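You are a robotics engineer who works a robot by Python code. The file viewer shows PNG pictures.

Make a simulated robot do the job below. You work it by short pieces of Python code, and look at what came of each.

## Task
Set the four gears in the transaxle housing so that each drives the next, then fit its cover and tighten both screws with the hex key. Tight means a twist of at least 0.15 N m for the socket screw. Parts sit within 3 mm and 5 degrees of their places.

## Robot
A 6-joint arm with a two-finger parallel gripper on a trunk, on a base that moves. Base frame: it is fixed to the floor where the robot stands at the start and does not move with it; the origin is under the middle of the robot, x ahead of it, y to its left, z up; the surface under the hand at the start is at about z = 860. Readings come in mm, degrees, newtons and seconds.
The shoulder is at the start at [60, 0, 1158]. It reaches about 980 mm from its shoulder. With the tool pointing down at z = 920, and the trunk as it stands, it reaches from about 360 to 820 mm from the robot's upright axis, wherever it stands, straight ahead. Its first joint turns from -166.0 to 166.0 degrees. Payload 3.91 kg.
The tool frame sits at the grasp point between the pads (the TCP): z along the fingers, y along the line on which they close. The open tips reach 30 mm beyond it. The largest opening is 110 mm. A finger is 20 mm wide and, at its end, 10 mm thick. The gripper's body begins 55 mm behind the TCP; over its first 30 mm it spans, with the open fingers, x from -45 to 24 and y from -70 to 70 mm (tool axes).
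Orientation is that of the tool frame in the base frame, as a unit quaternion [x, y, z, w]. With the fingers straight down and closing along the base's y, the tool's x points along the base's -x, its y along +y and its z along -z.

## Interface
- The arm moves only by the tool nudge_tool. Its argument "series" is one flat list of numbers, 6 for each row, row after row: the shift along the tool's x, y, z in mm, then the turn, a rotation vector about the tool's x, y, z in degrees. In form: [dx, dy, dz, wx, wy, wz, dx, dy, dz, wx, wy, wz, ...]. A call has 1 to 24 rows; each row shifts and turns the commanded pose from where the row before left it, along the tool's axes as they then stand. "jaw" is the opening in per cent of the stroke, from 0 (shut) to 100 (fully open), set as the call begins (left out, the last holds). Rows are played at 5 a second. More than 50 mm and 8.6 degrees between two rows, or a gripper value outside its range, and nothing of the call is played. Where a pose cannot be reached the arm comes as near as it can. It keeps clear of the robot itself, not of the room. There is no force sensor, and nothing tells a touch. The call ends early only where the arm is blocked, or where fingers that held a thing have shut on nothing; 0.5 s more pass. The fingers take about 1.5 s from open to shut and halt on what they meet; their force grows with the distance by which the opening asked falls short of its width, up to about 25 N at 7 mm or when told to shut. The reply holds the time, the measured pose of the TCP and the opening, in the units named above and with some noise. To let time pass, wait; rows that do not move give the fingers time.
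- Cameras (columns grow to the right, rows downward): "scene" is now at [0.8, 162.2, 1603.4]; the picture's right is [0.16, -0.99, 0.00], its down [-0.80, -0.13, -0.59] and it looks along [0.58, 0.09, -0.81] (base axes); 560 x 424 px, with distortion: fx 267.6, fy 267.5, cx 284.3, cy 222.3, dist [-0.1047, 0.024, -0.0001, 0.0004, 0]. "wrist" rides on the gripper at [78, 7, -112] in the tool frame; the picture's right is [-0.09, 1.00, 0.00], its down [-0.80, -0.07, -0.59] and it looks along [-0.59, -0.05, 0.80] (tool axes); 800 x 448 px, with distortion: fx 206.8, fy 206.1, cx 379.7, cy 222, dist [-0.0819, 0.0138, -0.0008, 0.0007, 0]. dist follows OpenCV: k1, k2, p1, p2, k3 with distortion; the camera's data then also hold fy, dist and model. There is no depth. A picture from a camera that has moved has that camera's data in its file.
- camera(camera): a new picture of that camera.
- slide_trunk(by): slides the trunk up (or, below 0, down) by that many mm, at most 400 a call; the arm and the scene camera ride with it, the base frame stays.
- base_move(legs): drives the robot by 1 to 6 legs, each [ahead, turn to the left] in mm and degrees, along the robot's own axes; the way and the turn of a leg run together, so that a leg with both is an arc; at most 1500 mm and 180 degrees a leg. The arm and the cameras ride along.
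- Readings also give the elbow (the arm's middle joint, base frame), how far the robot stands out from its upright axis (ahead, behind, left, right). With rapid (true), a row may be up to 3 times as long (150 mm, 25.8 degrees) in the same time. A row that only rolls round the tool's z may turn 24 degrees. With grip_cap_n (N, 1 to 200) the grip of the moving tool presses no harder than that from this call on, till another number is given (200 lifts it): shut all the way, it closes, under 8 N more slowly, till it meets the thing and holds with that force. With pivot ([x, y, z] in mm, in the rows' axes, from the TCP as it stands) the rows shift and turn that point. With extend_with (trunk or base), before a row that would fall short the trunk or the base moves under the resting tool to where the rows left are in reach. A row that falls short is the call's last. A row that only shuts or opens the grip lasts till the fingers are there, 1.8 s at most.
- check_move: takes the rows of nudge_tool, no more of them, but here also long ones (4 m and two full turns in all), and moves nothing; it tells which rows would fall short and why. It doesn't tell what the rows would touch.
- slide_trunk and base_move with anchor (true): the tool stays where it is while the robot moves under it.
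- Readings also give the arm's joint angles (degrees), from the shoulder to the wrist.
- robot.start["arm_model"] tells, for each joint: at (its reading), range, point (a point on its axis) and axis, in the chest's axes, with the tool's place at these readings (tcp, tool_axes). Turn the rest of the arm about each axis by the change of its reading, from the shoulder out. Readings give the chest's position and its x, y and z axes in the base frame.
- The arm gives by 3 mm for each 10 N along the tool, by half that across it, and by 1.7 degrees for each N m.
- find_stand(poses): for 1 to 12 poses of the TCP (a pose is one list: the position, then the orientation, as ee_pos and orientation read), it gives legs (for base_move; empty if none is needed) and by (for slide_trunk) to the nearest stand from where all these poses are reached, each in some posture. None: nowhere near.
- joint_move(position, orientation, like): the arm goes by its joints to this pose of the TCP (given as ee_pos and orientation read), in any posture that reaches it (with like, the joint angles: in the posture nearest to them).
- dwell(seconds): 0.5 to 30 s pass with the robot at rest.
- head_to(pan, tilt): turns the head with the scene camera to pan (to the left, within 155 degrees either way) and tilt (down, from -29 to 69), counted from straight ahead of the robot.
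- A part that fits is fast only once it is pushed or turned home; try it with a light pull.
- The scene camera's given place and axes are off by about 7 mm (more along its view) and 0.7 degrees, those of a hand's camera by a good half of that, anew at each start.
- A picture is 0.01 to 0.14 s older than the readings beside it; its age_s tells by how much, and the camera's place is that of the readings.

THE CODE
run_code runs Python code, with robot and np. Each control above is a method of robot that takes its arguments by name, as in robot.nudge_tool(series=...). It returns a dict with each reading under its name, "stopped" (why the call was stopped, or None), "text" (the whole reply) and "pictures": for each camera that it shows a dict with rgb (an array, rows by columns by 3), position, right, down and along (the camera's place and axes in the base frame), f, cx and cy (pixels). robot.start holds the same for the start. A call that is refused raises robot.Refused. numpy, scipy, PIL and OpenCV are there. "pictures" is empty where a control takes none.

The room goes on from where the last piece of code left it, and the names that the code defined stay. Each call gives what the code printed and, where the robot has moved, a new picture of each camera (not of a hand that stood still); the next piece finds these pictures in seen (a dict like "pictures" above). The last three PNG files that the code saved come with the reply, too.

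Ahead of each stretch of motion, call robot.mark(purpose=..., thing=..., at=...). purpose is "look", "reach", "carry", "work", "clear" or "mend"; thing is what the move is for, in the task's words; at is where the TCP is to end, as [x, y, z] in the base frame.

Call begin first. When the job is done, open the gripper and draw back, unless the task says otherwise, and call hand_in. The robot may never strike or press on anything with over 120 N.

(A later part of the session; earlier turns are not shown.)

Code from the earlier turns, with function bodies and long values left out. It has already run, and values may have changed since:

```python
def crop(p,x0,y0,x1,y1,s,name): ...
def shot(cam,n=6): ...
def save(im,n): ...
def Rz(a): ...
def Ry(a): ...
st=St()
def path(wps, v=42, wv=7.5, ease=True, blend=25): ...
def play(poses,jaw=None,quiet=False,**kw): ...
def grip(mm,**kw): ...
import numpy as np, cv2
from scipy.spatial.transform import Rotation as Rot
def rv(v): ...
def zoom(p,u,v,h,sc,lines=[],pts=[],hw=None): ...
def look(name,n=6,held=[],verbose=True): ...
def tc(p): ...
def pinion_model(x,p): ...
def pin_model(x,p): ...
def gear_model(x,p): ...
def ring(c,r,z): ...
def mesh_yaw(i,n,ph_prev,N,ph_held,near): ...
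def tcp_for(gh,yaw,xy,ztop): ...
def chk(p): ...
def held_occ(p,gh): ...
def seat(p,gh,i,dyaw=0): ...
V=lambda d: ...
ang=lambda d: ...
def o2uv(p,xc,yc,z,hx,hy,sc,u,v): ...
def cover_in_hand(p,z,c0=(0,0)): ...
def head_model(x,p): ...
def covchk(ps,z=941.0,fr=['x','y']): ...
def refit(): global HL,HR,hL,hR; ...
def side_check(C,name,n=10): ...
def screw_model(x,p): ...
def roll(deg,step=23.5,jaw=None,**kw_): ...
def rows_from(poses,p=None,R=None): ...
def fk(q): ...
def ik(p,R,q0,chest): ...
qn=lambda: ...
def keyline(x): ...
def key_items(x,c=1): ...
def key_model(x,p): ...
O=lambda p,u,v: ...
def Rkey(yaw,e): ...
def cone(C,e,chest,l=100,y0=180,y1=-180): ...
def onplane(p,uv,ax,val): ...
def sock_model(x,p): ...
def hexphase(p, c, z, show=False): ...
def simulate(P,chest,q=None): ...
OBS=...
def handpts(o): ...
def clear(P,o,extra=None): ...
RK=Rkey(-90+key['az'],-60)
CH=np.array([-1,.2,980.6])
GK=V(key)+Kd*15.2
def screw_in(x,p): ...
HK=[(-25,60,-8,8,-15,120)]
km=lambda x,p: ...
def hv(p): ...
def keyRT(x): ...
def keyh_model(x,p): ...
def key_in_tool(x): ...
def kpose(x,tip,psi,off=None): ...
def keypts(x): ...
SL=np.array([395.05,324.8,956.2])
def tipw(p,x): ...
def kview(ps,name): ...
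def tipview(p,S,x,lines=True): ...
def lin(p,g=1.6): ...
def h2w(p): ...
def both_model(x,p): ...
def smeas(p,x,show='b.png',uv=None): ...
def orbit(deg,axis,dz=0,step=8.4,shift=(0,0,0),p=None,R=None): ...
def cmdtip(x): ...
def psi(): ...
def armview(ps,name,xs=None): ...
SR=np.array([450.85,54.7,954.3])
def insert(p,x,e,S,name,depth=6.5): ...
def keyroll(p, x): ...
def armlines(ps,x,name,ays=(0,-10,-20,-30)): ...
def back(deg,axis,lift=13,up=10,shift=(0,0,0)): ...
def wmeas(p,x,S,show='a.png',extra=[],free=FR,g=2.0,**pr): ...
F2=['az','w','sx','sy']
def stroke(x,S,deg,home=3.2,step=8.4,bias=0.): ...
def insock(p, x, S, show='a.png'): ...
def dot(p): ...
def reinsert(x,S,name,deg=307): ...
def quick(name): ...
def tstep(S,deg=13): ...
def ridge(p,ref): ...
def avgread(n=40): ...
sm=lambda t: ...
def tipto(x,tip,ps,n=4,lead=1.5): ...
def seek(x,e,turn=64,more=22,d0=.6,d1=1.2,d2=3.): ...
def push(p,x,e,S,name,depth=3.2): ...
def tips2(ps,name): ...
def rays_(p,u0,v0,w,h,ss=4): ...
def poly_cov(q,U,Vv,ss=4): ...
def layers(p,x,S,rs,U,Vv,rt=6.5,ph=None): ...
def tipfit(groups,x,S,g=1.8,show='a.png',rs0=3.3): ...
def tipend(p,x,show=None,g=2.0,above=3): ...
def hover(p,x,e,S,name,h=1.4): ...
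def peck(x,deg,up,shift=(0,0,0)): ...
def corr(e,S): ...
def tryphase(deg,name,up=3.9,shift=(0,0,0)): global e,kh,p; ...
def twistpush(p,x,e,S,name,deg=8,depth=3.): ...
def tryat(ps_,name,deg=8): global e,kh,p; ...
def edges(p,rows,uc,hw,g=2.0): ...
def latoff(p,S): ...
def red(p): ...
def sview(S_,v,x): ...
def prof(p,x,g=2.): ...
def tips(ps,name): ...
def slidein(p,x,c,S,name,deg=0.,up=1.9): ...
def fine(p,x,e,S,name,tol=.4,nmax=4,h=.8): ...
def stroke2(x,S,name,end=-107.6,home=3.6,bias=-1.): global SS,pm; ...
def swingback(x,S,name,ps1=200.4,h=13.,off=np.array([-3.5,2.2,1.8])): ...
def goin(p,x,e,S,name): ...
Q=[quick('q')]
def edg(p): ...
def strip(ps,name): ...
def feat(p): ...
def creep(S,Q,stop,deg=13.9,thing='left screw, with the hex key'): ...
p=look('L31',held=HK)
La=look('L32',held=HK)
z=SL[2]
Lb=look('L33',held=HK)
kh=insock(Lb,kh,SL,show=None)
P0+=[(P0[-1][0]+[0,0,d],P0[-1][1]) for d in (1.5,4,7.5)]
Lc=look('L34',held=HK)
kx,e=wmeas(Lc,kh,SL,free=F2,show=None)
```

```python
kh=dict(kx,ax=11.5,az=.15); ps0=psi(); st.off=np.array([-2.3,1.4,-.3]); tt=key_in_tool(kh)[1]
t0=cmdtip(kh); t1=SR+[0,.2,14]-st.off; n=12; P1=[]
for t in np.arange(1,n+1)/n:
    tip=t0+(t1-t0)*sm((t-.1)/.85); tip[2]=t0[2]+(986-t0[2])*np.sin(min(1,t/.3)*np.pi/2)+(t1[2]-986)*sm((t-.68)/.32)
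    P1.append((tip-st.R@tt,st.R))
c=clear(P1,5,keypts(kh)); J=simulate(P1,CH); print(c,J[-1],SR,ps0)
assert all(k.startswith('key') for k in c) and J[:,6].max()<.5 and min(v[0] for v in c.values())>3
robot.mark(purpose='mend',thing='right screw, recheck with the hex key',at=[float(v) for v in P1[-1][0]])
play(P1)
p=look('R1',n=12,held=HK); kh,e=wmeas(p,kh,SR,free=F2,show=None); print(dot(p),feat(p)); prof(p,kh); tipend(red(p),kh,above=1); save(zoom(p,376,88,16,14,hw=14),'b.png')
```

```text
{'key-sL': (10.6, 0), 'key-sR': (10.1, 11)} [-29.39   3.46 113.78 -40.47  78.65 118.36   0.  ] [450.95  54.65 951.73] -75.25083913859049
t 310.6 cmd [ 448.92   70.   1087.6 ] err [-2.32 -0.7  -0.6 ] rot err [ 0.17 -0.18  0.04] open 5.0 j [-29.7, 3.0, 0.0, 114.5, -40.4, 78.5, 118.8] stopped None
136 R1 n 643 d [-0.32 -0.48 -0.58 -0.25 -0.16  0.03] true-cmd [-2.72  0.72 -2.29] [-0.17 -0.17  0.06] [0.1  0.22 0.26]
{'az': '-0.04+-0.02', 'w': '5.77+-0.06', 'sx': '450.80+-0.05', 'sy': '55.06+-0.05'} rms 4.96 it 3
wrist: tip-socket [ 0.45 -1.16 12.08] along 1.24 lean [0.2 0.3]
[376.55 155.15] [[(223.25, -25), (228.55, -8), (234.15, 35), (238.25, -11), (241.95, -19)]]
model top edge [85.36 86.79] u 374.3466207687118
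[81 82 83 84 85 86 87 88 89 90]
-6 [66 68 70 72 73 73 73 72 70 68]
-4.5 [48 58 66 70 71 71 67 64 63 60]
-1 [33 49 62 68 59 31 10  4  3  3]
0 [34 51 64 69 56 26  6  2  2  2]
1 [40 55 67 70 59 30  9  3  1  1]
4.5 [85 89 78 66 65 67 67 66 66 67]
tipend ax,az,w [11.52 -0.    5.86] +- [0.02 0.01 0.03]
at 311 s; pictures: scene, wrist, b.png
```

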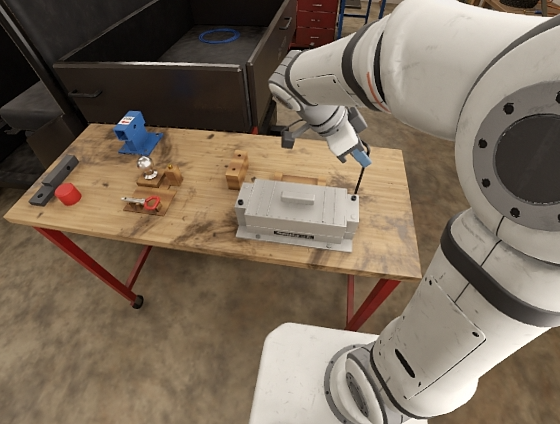

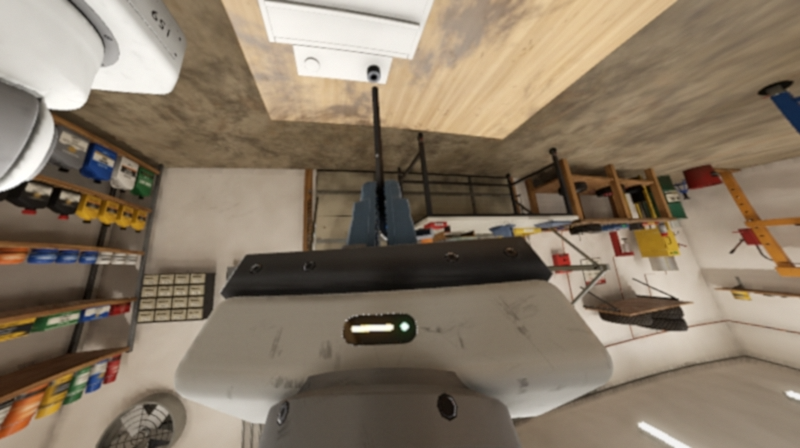

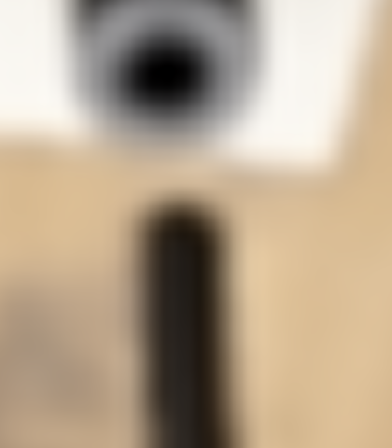

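```python
p,kh,e=goin(p,kh,e,SR,'R2')
```

```text
{'az': '-0.03+-0.02', 'w': '5.77+-0.07', 'sx': '450.82+-0.05', 'sy': '55.19+-0.06'} rms 5.14 it 3
wrist: tip-socket [-0.44  0.06  0.41] along -0.17 lean [0.18 0.28]
dot [376.45 155.15] [(234.15, 35)]
c [ 0.22 -0.03  0.  ] e [-0.54  0.11  0.55] dot [376.55 155.15] lat -0.31
c [ 0.27 -0.06  0.  ] e [-0.5   0.07  0.59] dot [376.55 155.15] lat -0.34
c [ 0.25 -0.03  0.  ] e [-0.65  1.11  0.42] dot [376.45 155.15] lat -0.04
c [ 0.46 -0.78  0.  ] e [-0.35  0.32  1.13] dot [376.45 155.15] lat -0.20
c [ 0.17 -0.16 -0.  ] e [-0.02 -0.67  0.9 ] dot [376.55 155.15] lat -0.03
at 314 s; pictures: scene, wrist, b.png
```

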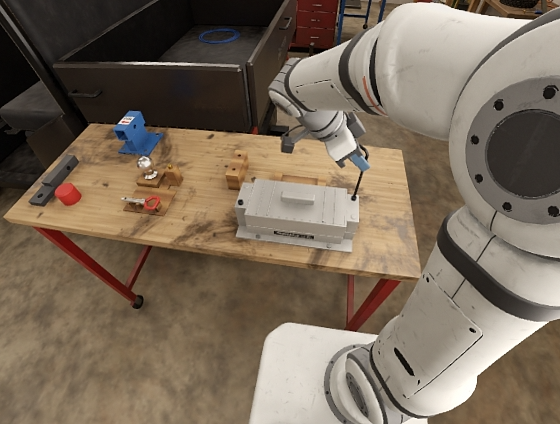

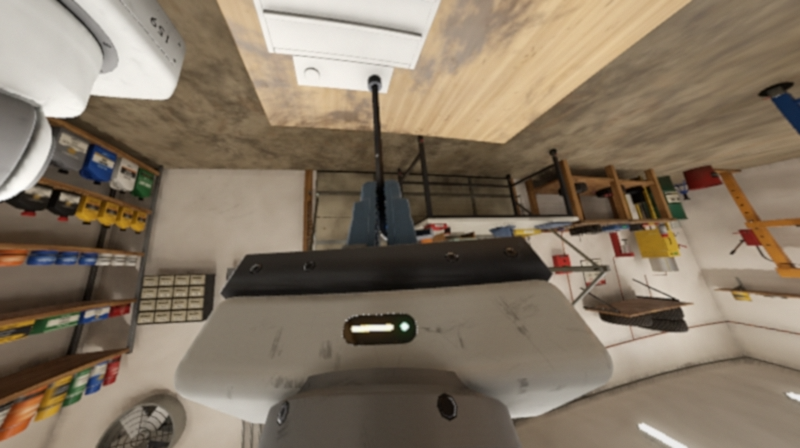

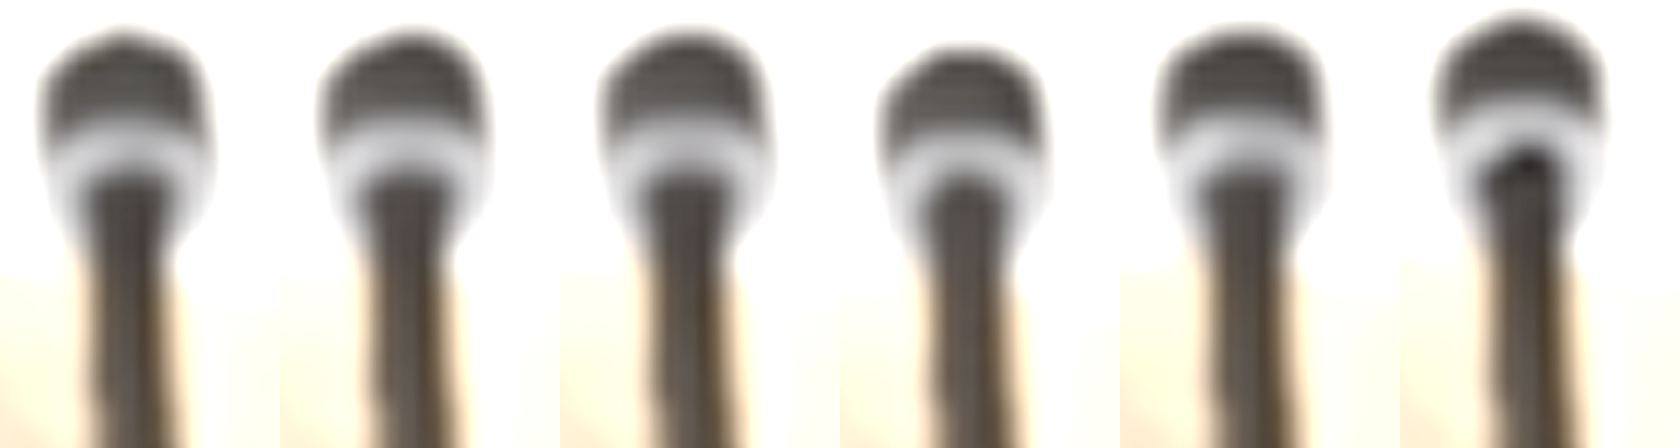

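```python
q_=p; p,kh,e=push(p,kh,e*[.6,.6,1],SR,'R3',depth=2.6); tips([q_,p],'b.png'); print(latoff(p,SR))
```

```text
143 R3 n 1244 d [-0.3  -0.05 -0.85 -0.22 -0.16 -0.  ] true-cmd [-3.51  0.97 -1.87] [-0.21 -0.05  0.05] [0.05 0.08 0.05]
{'az': '-0.01+-0.02', 'w': '5.75+-0.07', 'sx': '450.88+-0.05', 'sy': '54.98+-0.06'} rms 5.02 it 2
wrist: tip-socket [ 0.25 -0.68 -1.58] along 0.73 lean [0.06 0.26]
dot [376.45 155.15] tip [451.13  54.29 950.14] open 5.0
(np.float64(0.3094699959260174), np.float64(12.328609981150189), np.float64(0.059821946516279964))
at 315 s; pictures: scene, wrist, b.png
```

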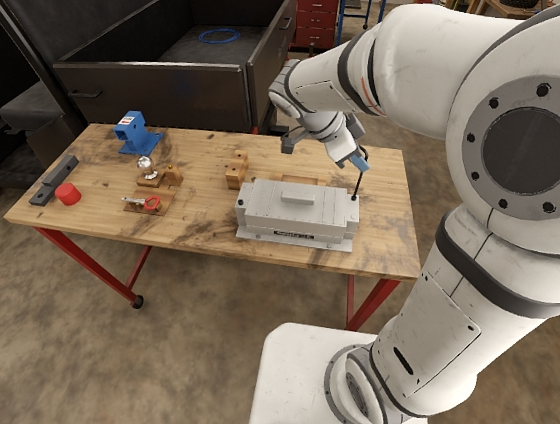

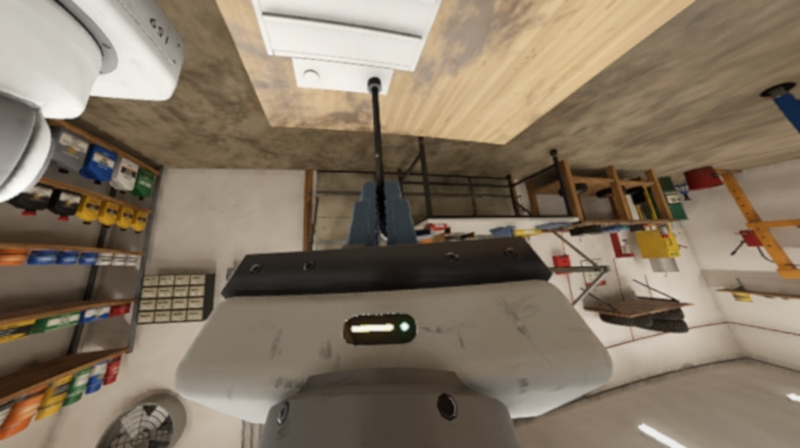

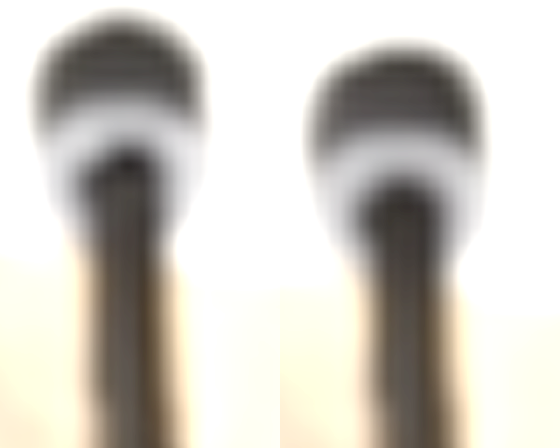

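```python
robot.mark(purpose='work',thing='hex key, into the right screw',at=[float(v) for v in st.p-[0,0,3.2]])
play([(st.p+[0,.3*f,-3.2*f],st.R) for f in (.5,1)])
q_=p; p=look('R4',held=HK); kx,e=wmeas(p,kh,SR,free=F2,show=None); tips([q_,p],'b.png'); print(dot(p),feat(p))
```

```text
t 315.4 cmd [ 449.91   70.54 1070.33] err [-3.61  0.76 -0.53] rot err [-0.07 -0.14  0.01] open 5.0 j [-29.8, 4.1, 0.0, 116.1, -40.8, 76.7, 120.7] stopped None
144 R4 n 1266 d [-0.14 -0.35 -1.14 -0.16 -0.09  0.08] true-cmd [-4.    0.76 -1.84] [-0.26 -0.19  0.01] [0.05 0.08 0.05]
{'az': '-0.02+-0.02', 'w': '5.74+-0.07', 'sx': '450.85+-0.05', 'sy': '55.00+-0.06'} rms 5.29 it 2
wrist: tip-socket [ 0.09 -0.72 -4.72] along 0.72 lean [0.2  0.21]
[376.55 155.15] [[(223.5, -26), (234.15, 34), (238.1, -12), (241.95, -16)]]
at 315 s; pictures: scene, wrist, b.png
```

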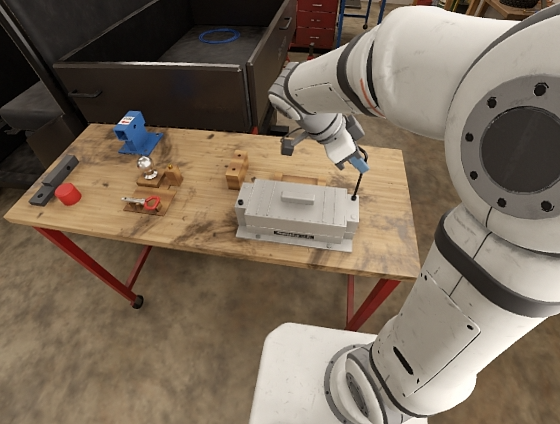

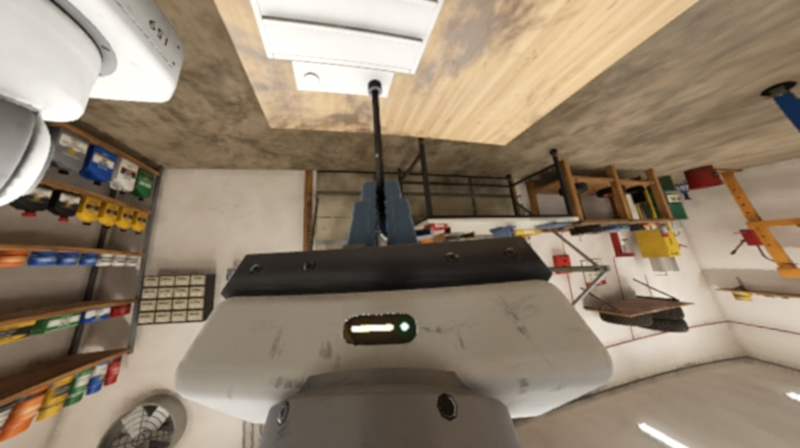

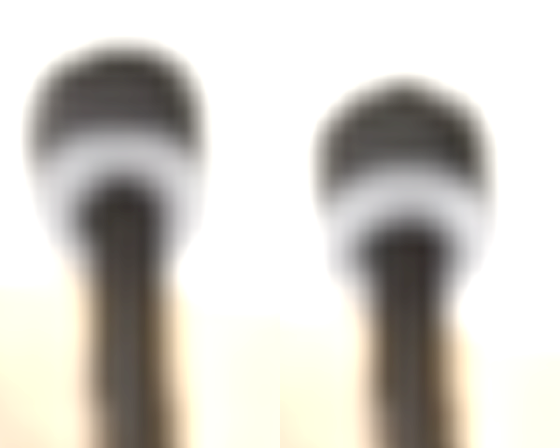

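```python
R4=p; u=Rz(psi())@[1.,0,0]; A=cmdtip(kh)
P=orbit(-18,A,-1.,7.,shift=-.7*u)
robot.mark(purpose='work',thing='right screw, with the hex key',at=[float(v) for v in P[-1][0]])
play(P)
R5=look('R5',held=HK); kx=insock(R5,kh,SR,show=None); print(feat(R5)); strip([Lc,Lb,R4,R5],'b.png')
```

```text
t 316.5 cmd [ 455.05   71.84 1069.33] err [-3.75 -0.14 -0.53] rot err [-0.4  -0.21  0.44] open 5.0 j [-27.7, 9.9, 0.0, 109.2, -35.1, 85.8, 130.8] stopped None
145 R5 n 799 d [-1.82 -0.42 -0.96 -0.13 -0.01  0.15] true-cmd [-3.88  0.49 -2.13] [-0.54 -0.24  0.86] [0.07 0.12 0.09]
{'az': '0.30+-0.03', 'w': '6.07+-0.08', 'sx': '450.95+-0.05', 'sy': '54.87+-0.06'} rms 5.44 it 3
wrist: tip-socket [-0.27 -0.77 -5.95] along 0.78 lean [ 0.08 -0.08]
{'az': '0.28+-0.03', 'w': '6.06+-0.08', 'sx': '450.94+-0.05', 'sy': '54.85+-0.06'} rms 5.44 it 2
wrist: tip-socket [-0.21  0.04 -5.95] along -0.02 lean [0.11 0.34]
ax 11.92 dot [376.15 155.35] tip [450.73  54.89 945.78] open 5.0 psi -93.3
[[(226.4, -13), (233.45, 21), (241.9, -22)]]
at 316 s; pictures: scene, wrist, b.png
```

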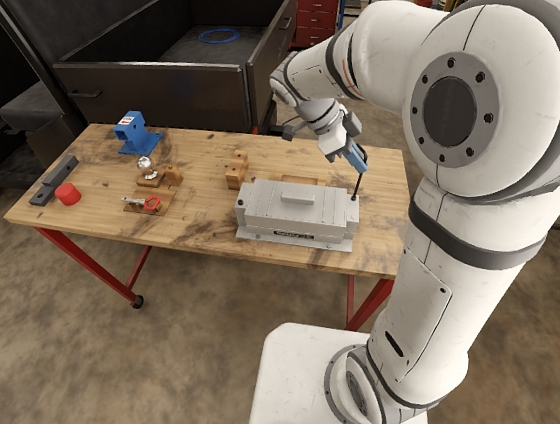

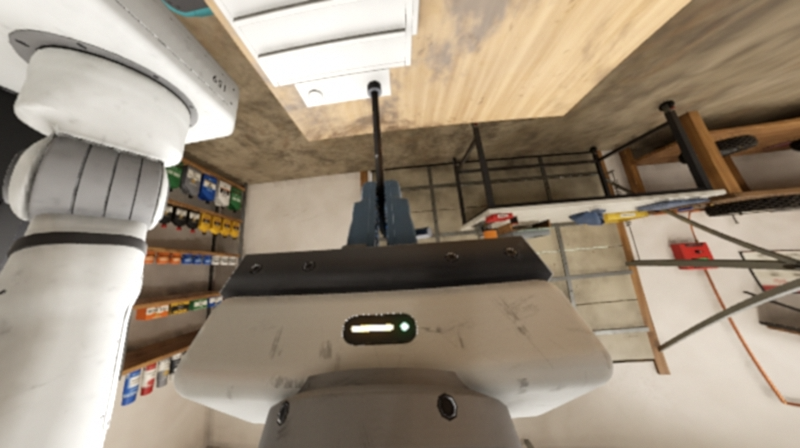

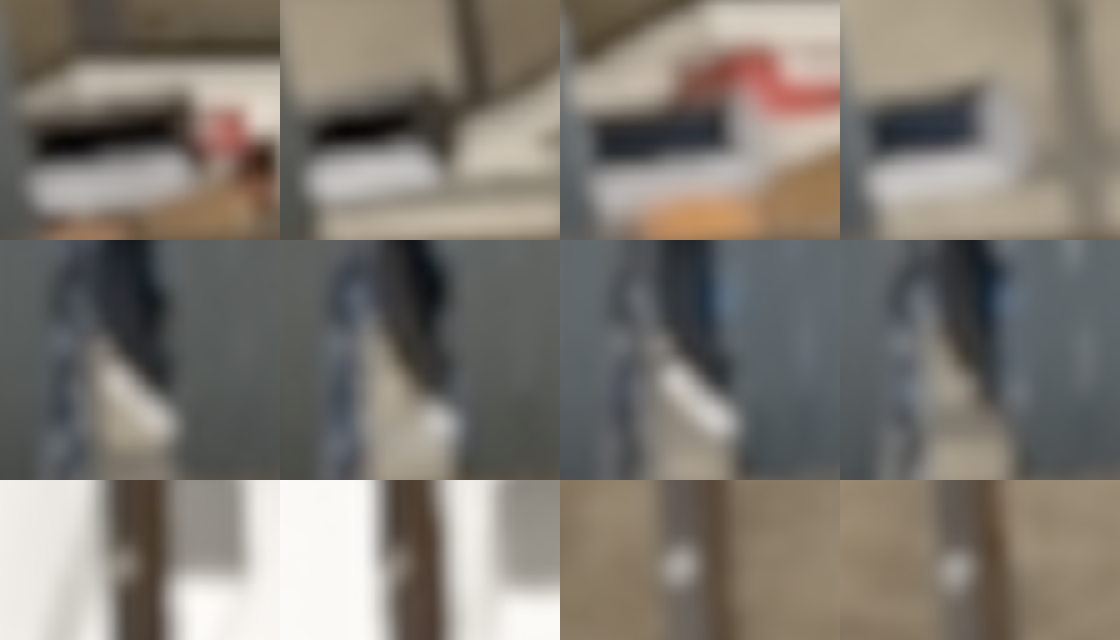

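```python
A=cmdtip(kh)
P0=orbit(11,A,.3,5.6); P0+=[(P0[-1][0]+[0,0,d],P0[-1][1]) for d in (1.5,4.5,9)]
robot.mark(purpose='clear',thing='hex key, out of the right screw',at=[float(v) for v in P0[-1][0]])
play(P0)
R6=look('R6',held=HK); kx,e=wmeas(R6,kh,SR,free=F2,show=None); print(dot(R6),feat(R6)); strip([R4,R5,R6],'b.png')
print(OBS); print(GK,RK)
def layPose(x,corner,roll,off):
    Rk,tt=key_in_tool(dict(x,ay=0)); c=tt-Rk[:,1]*x['L']; R=Ry(roll)@Rk.T
    return np.array(corner)-R@c-off,R
for roll in (0,10,15,20,30):
    pp,R=layPose(kh,[547.7,131,874.8],roll,np.zeros(3)); F=handpts(11)['fing']@R.T+pp; K=keypts(dict(kh,ay=-30))@R.T+pp
    print(roll,pp,'finger low',F[:,2].min().round(1),'min y below rest top',F[F[:,2]<871.7][:,1].min().round(1),'short end',K[-6:].mean(0),'tip',K[:6].mean(0))
```

```text
t 317.9 cmd [ 451.78   71.66 1078.63] err [-3.58  0.34 -1.83] rot err [0.03 0.31 0.06] open 5.0 j [-29.0, 6.1, 0.0, 112.2, -38.1, 81.6, 123.4] stopped None
146 R6 n 1098 d [ 0.15  0.59 -1.05 -0.24 -0.07  0.05] true-cmd [-3.33  0.58 -2.31] [-0.14  0.27  0.16] [0.06 0.09 0.06]
{'az': '-0.08+-0.02', 'w': '5.87+-0.07', 'sx': '450.93+-0.05', 'sy': '54.95+-0.06'} rms 5.29 it 2
wrist: tip-socket [-0.31  0.1   3.05] along -0.14 lean [-0.14  0.33]
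[376.55 155.45] [[(234.1, 34), (237.65, -15), (241.95, -24)]]
{'box': (364, 483, 70, 308, np.float64(859.5753351748834), np.float64(947.5753351748834)), 'ears': (381, 466, 40, 339, np.float64(859.5753351748834), np.float64(945.5753351748834)), 'handle': (412, 434, 149, 230, np.float64(942.5753351748834), np.float64(965.5753351748834)), 'plate': (347, 502, 42, 339, np.float64(859.5753351748834), np.float64(871.5753351748834)), 'table': (295, 775, -120, 900, np.float64(802.5753351748834), np.float64(859.8753351748834)), 'rest1': (536.5, 592, 121, 145.2, np.float64(859.5753351748834), np.float64(871.2753351748835)), 'rest2': (536.5, 592, 253, 277.5, np.float64(859.5753351748834), np.float64(871.2753351748835)), 'floor': (536.5, 592, 121, 277, np.float64(859.5753351748834), np.float64(861.5753351748834)), 'sL': (388, 401, 318, 331, np.float64(942.5753351748834), np.float64(956.5753351748834)), 'sR': (444.4, 457.4, 48, 61.3, np.float64(942.5753351748834), np.float64(955.5753351748834)), 'block': (510, 615, 368, 402, np.float64(859.5753351748834), np.float64(920.5753351748834))}
[547.62 139.95 887.82] [[-0.    1.   -0.01]
 [ 0.5   0.01  0.87]
 [ 0.87  0.   -0.5 ]]
0 [547.83 146.13 892.86] finger low 865.4 min y below rest top 155.9 short end [579.27 131.   893.03] tip [547.7  267.56 874.8 ]
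10 [550.97 146.13 892.57] finger low 862.9 min y below rest top 152.3 short end [581.95 131.   887.27] tip [547.7  267.56 874.8 ]
15 [552.51 146.13 892.21] finger low 861.7 min y below rest top 150.8 short end [582.91 131.   884.23] tip [547.7  267.56 874.8 ]
20 [554.   146.13 891.73] finger low 860.7 min y below rest top 150.0 short end [583.6  131.   881.13] tip [547.7  267.56 874.8 ]
30 [556.85 146.13 890.38] finger low 859.0 min y below rest top 146.3 short end [584.15 131.   874.8 ] tip [547.7  267.56 874.8 ]
at 318 s; pictures: scene, wrist, b.png
```

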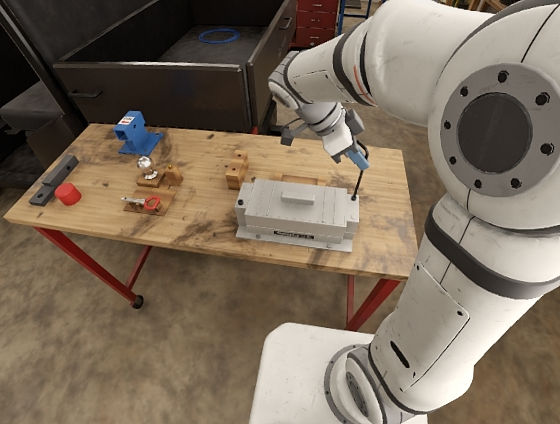

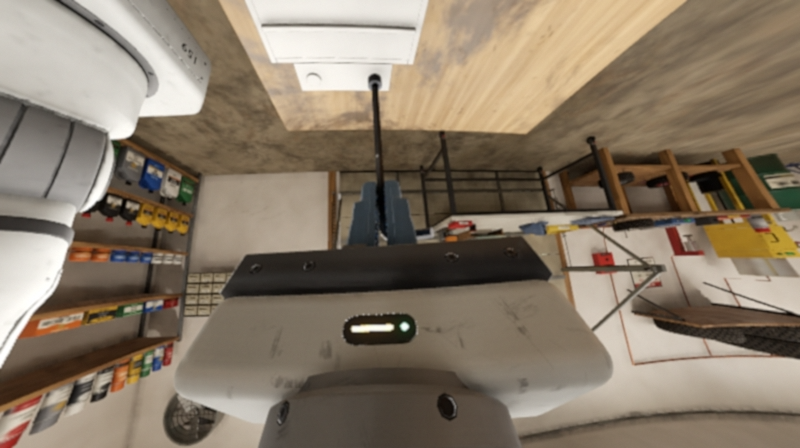

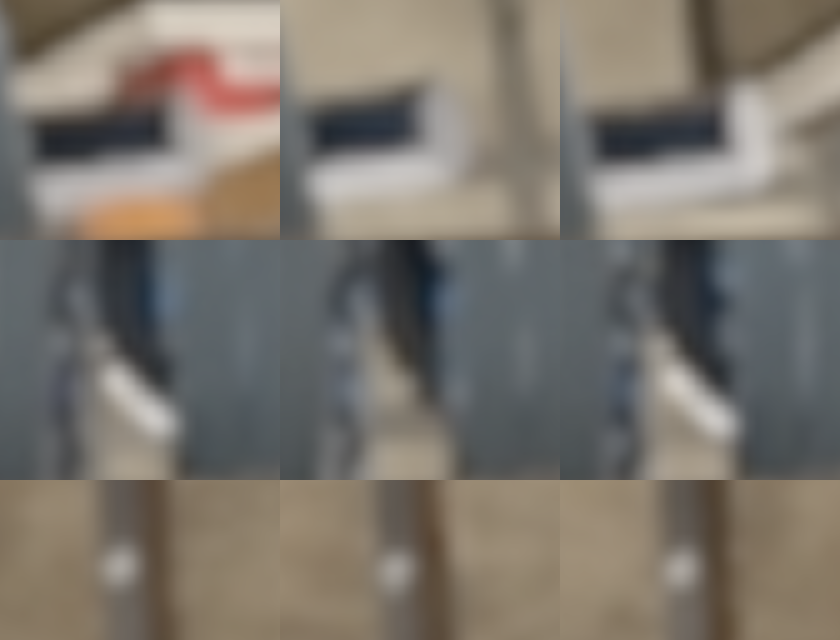

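```python
kh=dict(kx,az=.1); st.off=np.array([-3.5,1.2,-2.5]); KC=np.array([547.7,127.2,874.7]); OBS['sR']=OBS['sR'][:5]+(951.8,)
pp,RL=layPose(kh,KC,10,st.off)
def slerp(A,B,f): return rv(f*Rot.from_matrix(B@A.T).as_rotvec(degrees=True))@A
P=path([(st.p+[0,0,32],st.R),(np.array([520,85,1075.]),slerp(st.R,RL,.3)),(pp+[3,-12,85],slerp(st.R,RL,.95)),(pp+[0,0,12],RL)],v=36,wv=7.5,blend=22)
J=simulate(P,CH); c=clear(P,5,keypts(dict(kh,ay=-30))); print(len(P),c); print(J[::2]); print(robot.check_move(series=rows_from(P[:24]))['text'])
print([ (a+R@key_in_tool(kh)[1]+st.off).round(0).tolist() for a,R in P[:6]])
```

```text
16 {'fing-table': (15.4, 15), 'fing-rest1': (11.6, 15), 'fing-floor': (13.7, 15), 'body-box': (15.3, 15), 'key-box': (16.5, 3), 'key-rest1': (12.1, 15), 'key-rest2': (12.1, 15), 'key-sR': (19.8, 0)}
[[-28.63   5.65 109.76 -38.05  83.54 121.57   0.  ]
 [-22.42   8.23 102.71 -26.69  79.42 113.7    0.  ]
 [-16.16  12.13  97.87 -13.36  75.02 105.99   0.  ]
 [-11.13  14.11  97.93   0.98  71.09  98.44   0.  ]
 [ -6.39  16.76  99.04  15.97  68.65  89.47   0.  ]
 [ -2.2   20.47 100.54  31.08  68.33  79.51   0.  ]
 [  1.12  25.56 102.25  45.7   70.11  69.08   0.  ]
 [  1.39  31.54 105.57  53.05  66.93  60.15   0.  ]]
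every row is in reach
[[451.0, 56.0, 972.0], [465.0, 73.0, 977.0], [480.0, 91.0, 968.0], [496.0, 109.0, 961.0], [509.0, 128.0, 956.0], [514.0, 147.0, 950.0]]
at 318 s; pictures: scene, wrist
```

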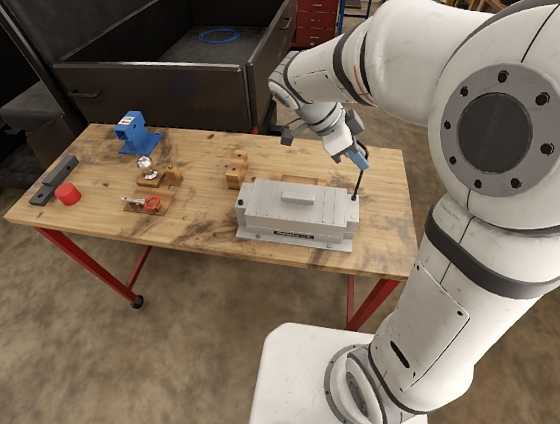

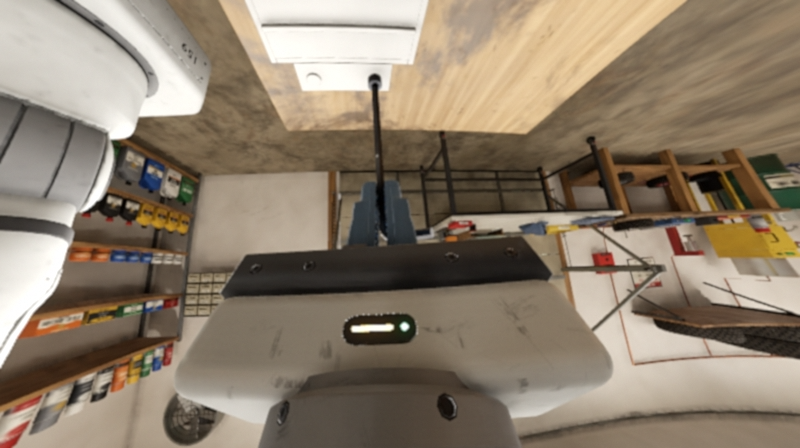

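```python
robot.mark(purpose='carry',thing='hex key, back to its rests',at=[float(v) for v in pp])
play(P)
K1=look('K1',held=HK); Rk,tt=key_in_tool(kh); cc=tt-Rk[:,1]*kh['L']; print('corner',K1['t']+K1['R']@cc,'tip',K1['t']+K1['R']@tt,dot(K1))
def rect(b): return np.array([[b[0],b[2],b[5]],[b[1],b[2],b[5]],[b[1],b[3],b[5]],[b[0],b[3],b[5]],[b[0],b[2],b[5]]])
save(zoom(K1,400,160,100,5,[rect(OBS['rest1']),rect(OBS['rest2'])],hw=90),'a.png'); tipend(red(K1),kh,above=1)
```

```text
t 321.7 cmd [554.43 141.13 906.97] err [-4.43  0.67 -0.07] rot err [ 0.03 -0.01  0.09] open 5.0 j [1.2, 32.7, 0.0, 106.8, 54.8, 66.1, 57.7] stopped None
147 K1 n 1046 d [-1.52 -0.45  0.43  0.05  0.05 -0.1 ] true-cmd [-2.4   2.52 -0.97] [ 0.21 -0.13  0.18] [0.05 0.06 0.12]
corner [548.89 128.58 888.17] tip [548.46 265.14 888.66] [376.65 155.35]
tipend ax,az,w [11.1  -0.1   5.97] +- [0.02 0.01 0.03]
at 322 s; pictures: scene, wrist, a.png
```

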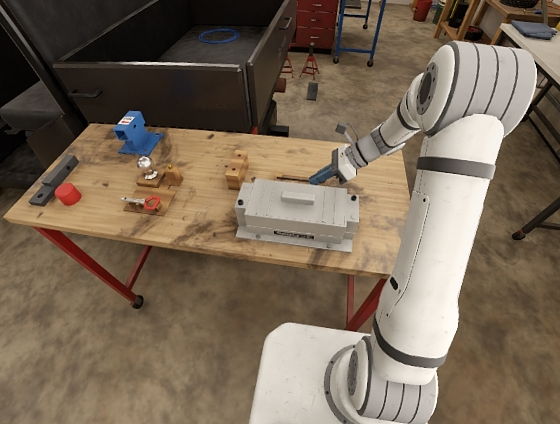

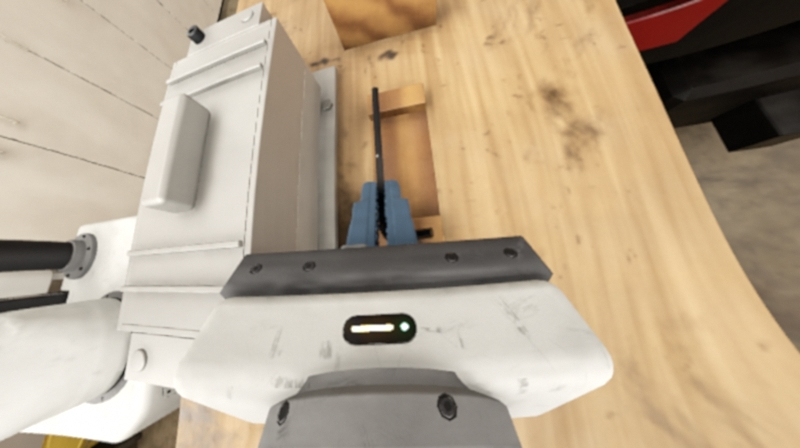

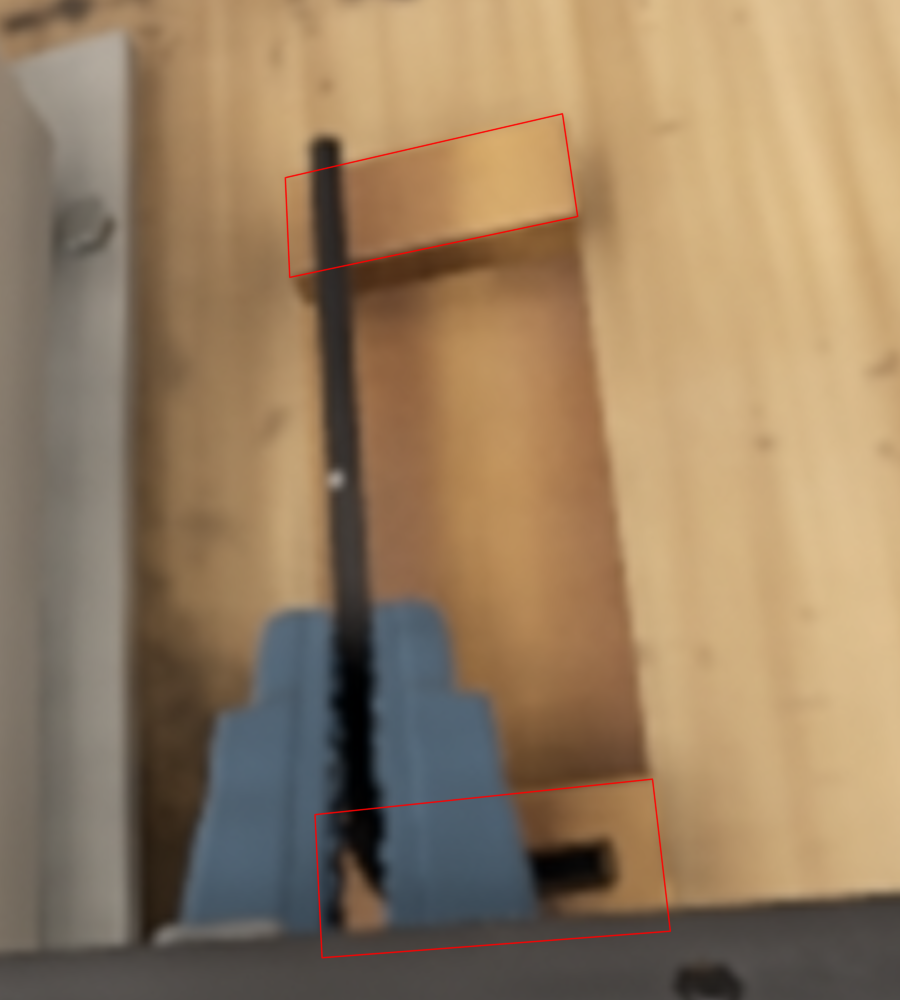

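```python
d=np.array([-1.5,-1.5,-13.4])
robot.mark(purpose='carry',thing='hex key, onto its rests',at=[float(v) for v in st.p+d])
play([(st.p+d*f,st.R) for f in (.35,.7,.9,1)])
K2=look('K2',held=HK); c2=K2['t']+K2['R']@cc; t2=K2['t']+K2['R']@tt; print('corner',c2,'tip',t2,dot(K2))
if c2[2]<876.3 and not st.r['stopped']:
    END=st.p+[0,-85,190]
    robot.mark(purpose='clear',thing='hex key',at=[float(v) for v in END])
    grip(13); K3=quick('K3')
    P=path([(st.p+[4,-4,24],st.R),(st.p+[8,-30,95],st.R),(END,st.R)],v=34,blend=12); P=[(st.p+[.7,-.5,4],st.R)]+P; print(clear(P[1:],13),simulate(P,CH)[-1])
    play(P); K4=look('K4')
    save(np.hstack([zoom(q_,400,160,100,4,hw=70) for q_ in (K2,K3)]),'a.png')
```

```text
t 322.8 cmd [552.93 139.63 893.57] err [-2.23  1.17  0.13] rot err [ 0.41 -0.08  0.2 ] open 5.0 j [1.6, 34.0, 0.0, 107.5, 55.5, 65.4, 55.7] stopped None
148 K2 n 999 d [-0.53  0.32  0.36  0.02 -0.01  0.01] true-cmd [-3.22  1.45 -1.28] [ 0.37 -0.09  0.24] [0.04 0.06 0.11]
corner [546.57 126.05 874.42] tip [546.01 262.61 875.29] [376.65 155.35]
t 323.6 cmd [552.93 139.63 893.57] err [-2.03  1.27  0.13] rot err [-0.07 -0.12  0.14] open 13.2 j [1.4, 33.8, 0.0, 107.5, 55.1, 65.0, 56.1] stopped None
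{'fing-table': (16.7, 0), 'fing-rest1': (9.9, 0), 'fing-floor': (15.0, 0), 'body-box': (16.4, 0)} [10.8  20.8  94.49 45.48 87.41 71.82  0.  ]
t 325.9 cmd [ 552.93   54.63 1083.57] err [-2.23  1.47 -0.77] rot err [-0.16 -0.13 -0.03] open 13.2 j [10.7, 20.3, 0.0, 95.4, 45.4, 87.0, 71.4] stopped None
149 K4 n 1273 d [-0.04  0.36 -0.69  0.02  0.03  0.01] true-cmd [-2.21  1.59 -2.35] [-0.12 -0.15  0.23] [0.15 0.1  0.22]
at 326 s; pictures: scene, wrist, a.png
```

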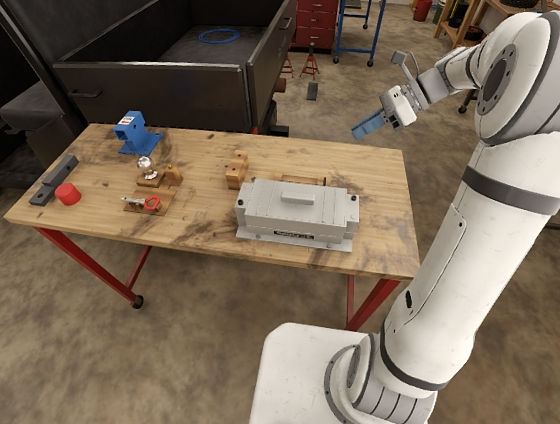

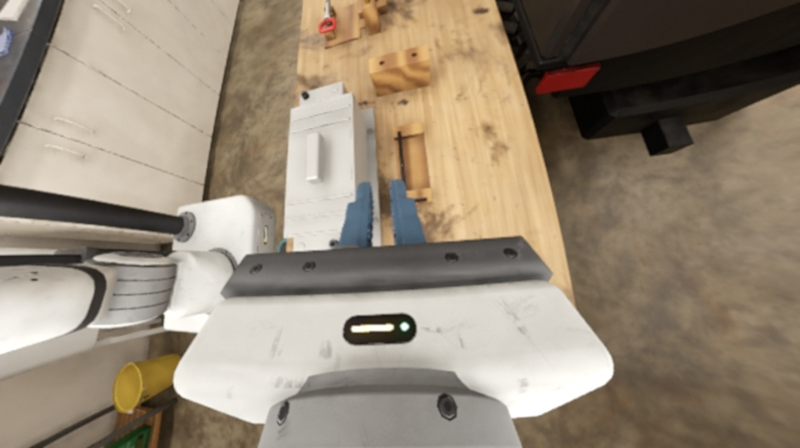

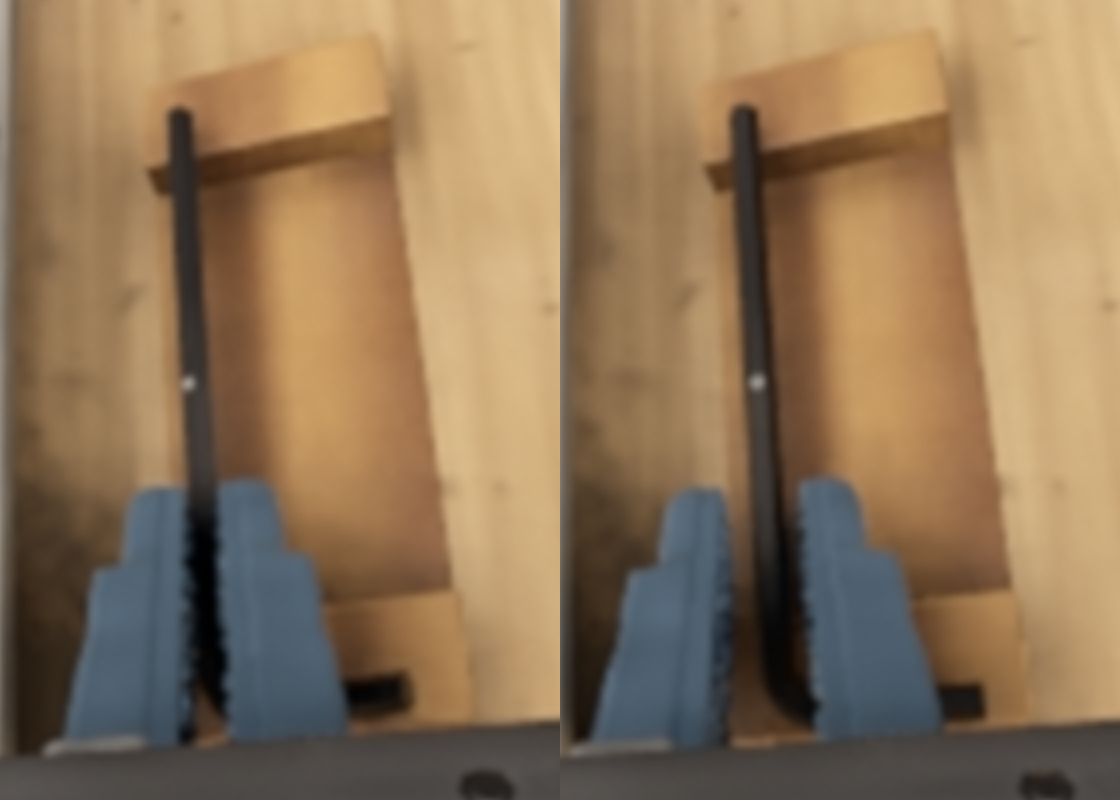

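```python
robot.mark(purpose='clear',thing='hex key',at=[float(v) for v in st.p])
grip(100)
K5=look('K5'); SF=shot('scene',10)
save(zoom(K5,365,170,95,5,[np.array([[584.2,124.75,874.2],[547.7,124.75,874.2],[547.7,261.3,874.2]])],hw=95),'a.png')
S0_=robot.start['pictures']['scene']; save(np.hstack([np.asarray(S0_['rgb'],float),np.asarray(SF['rgb'],float)]),'b.png'); crop(SF,215,145,375,260,6,'s.png')
```

```text
t 327.2 cmd [ 552.93   54.63 1083.57] err [-1.93  0.47 -1.27] rot err [ 0.12 -0.16  0.2 ] open 99.6 j [10.7, 20.5, 0.0, 95.3, 45.6, 87.1, 71.3] stopped None
150 K5 n 1034 d [ 0.13 -1.06 -0.79  0.05  0.04  0.04] true-cmd [-1.63  1.83 -2.92] [ 0.1  -0.09  0.24] [0.12 0.09 0.21]
at 327 s; pictures: scene, wrist, a.png, b.png, s.png
```

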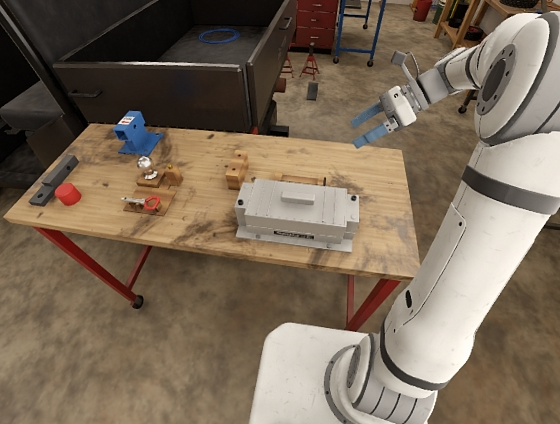

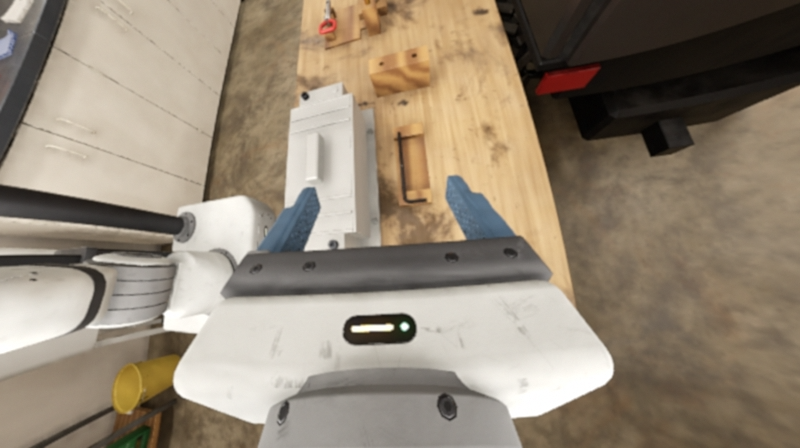

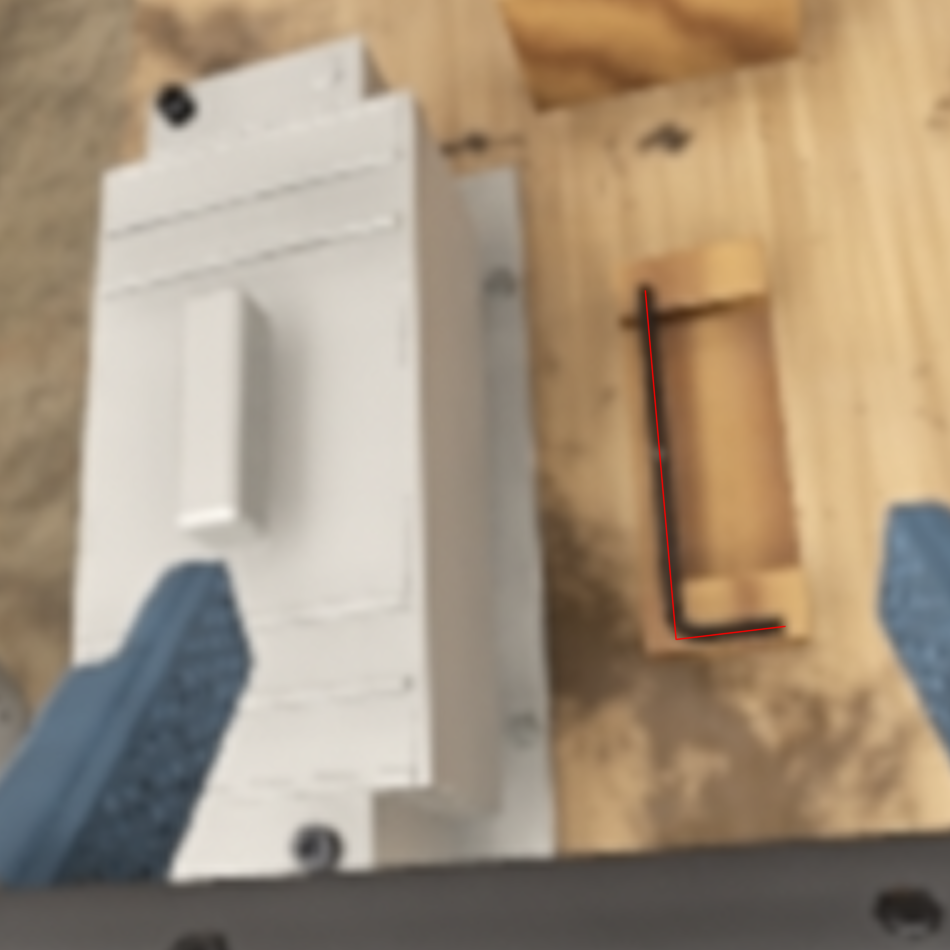

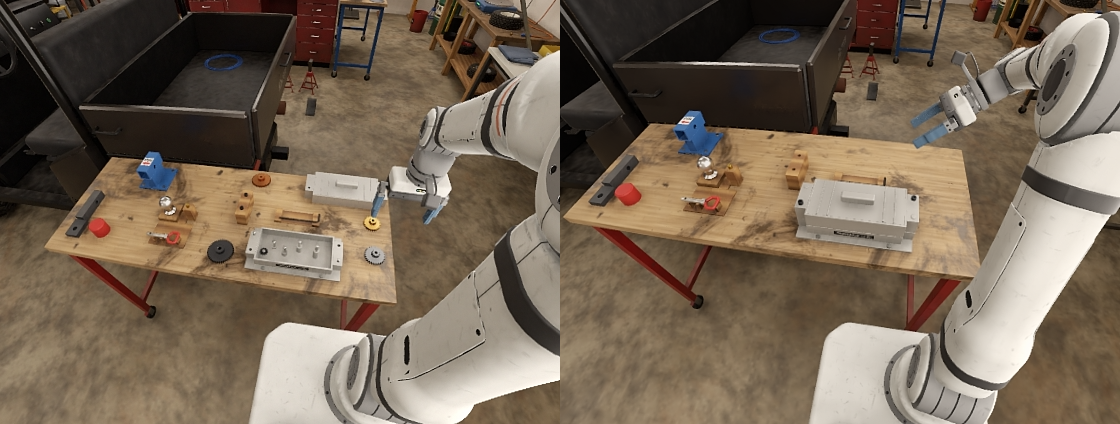

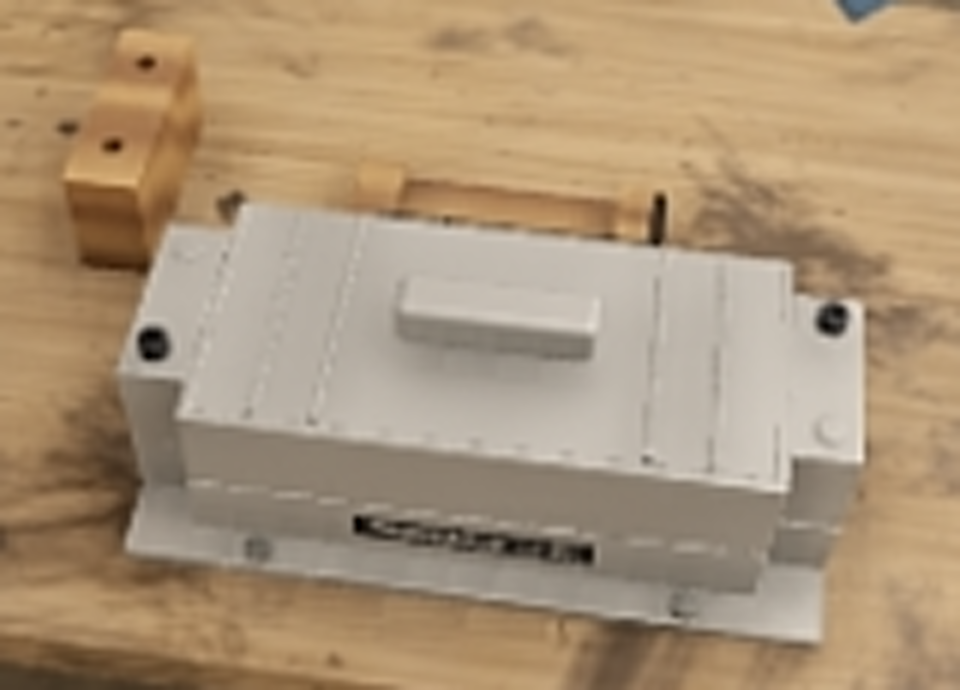

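Request:
hand_in()

```text
Handed in.
```

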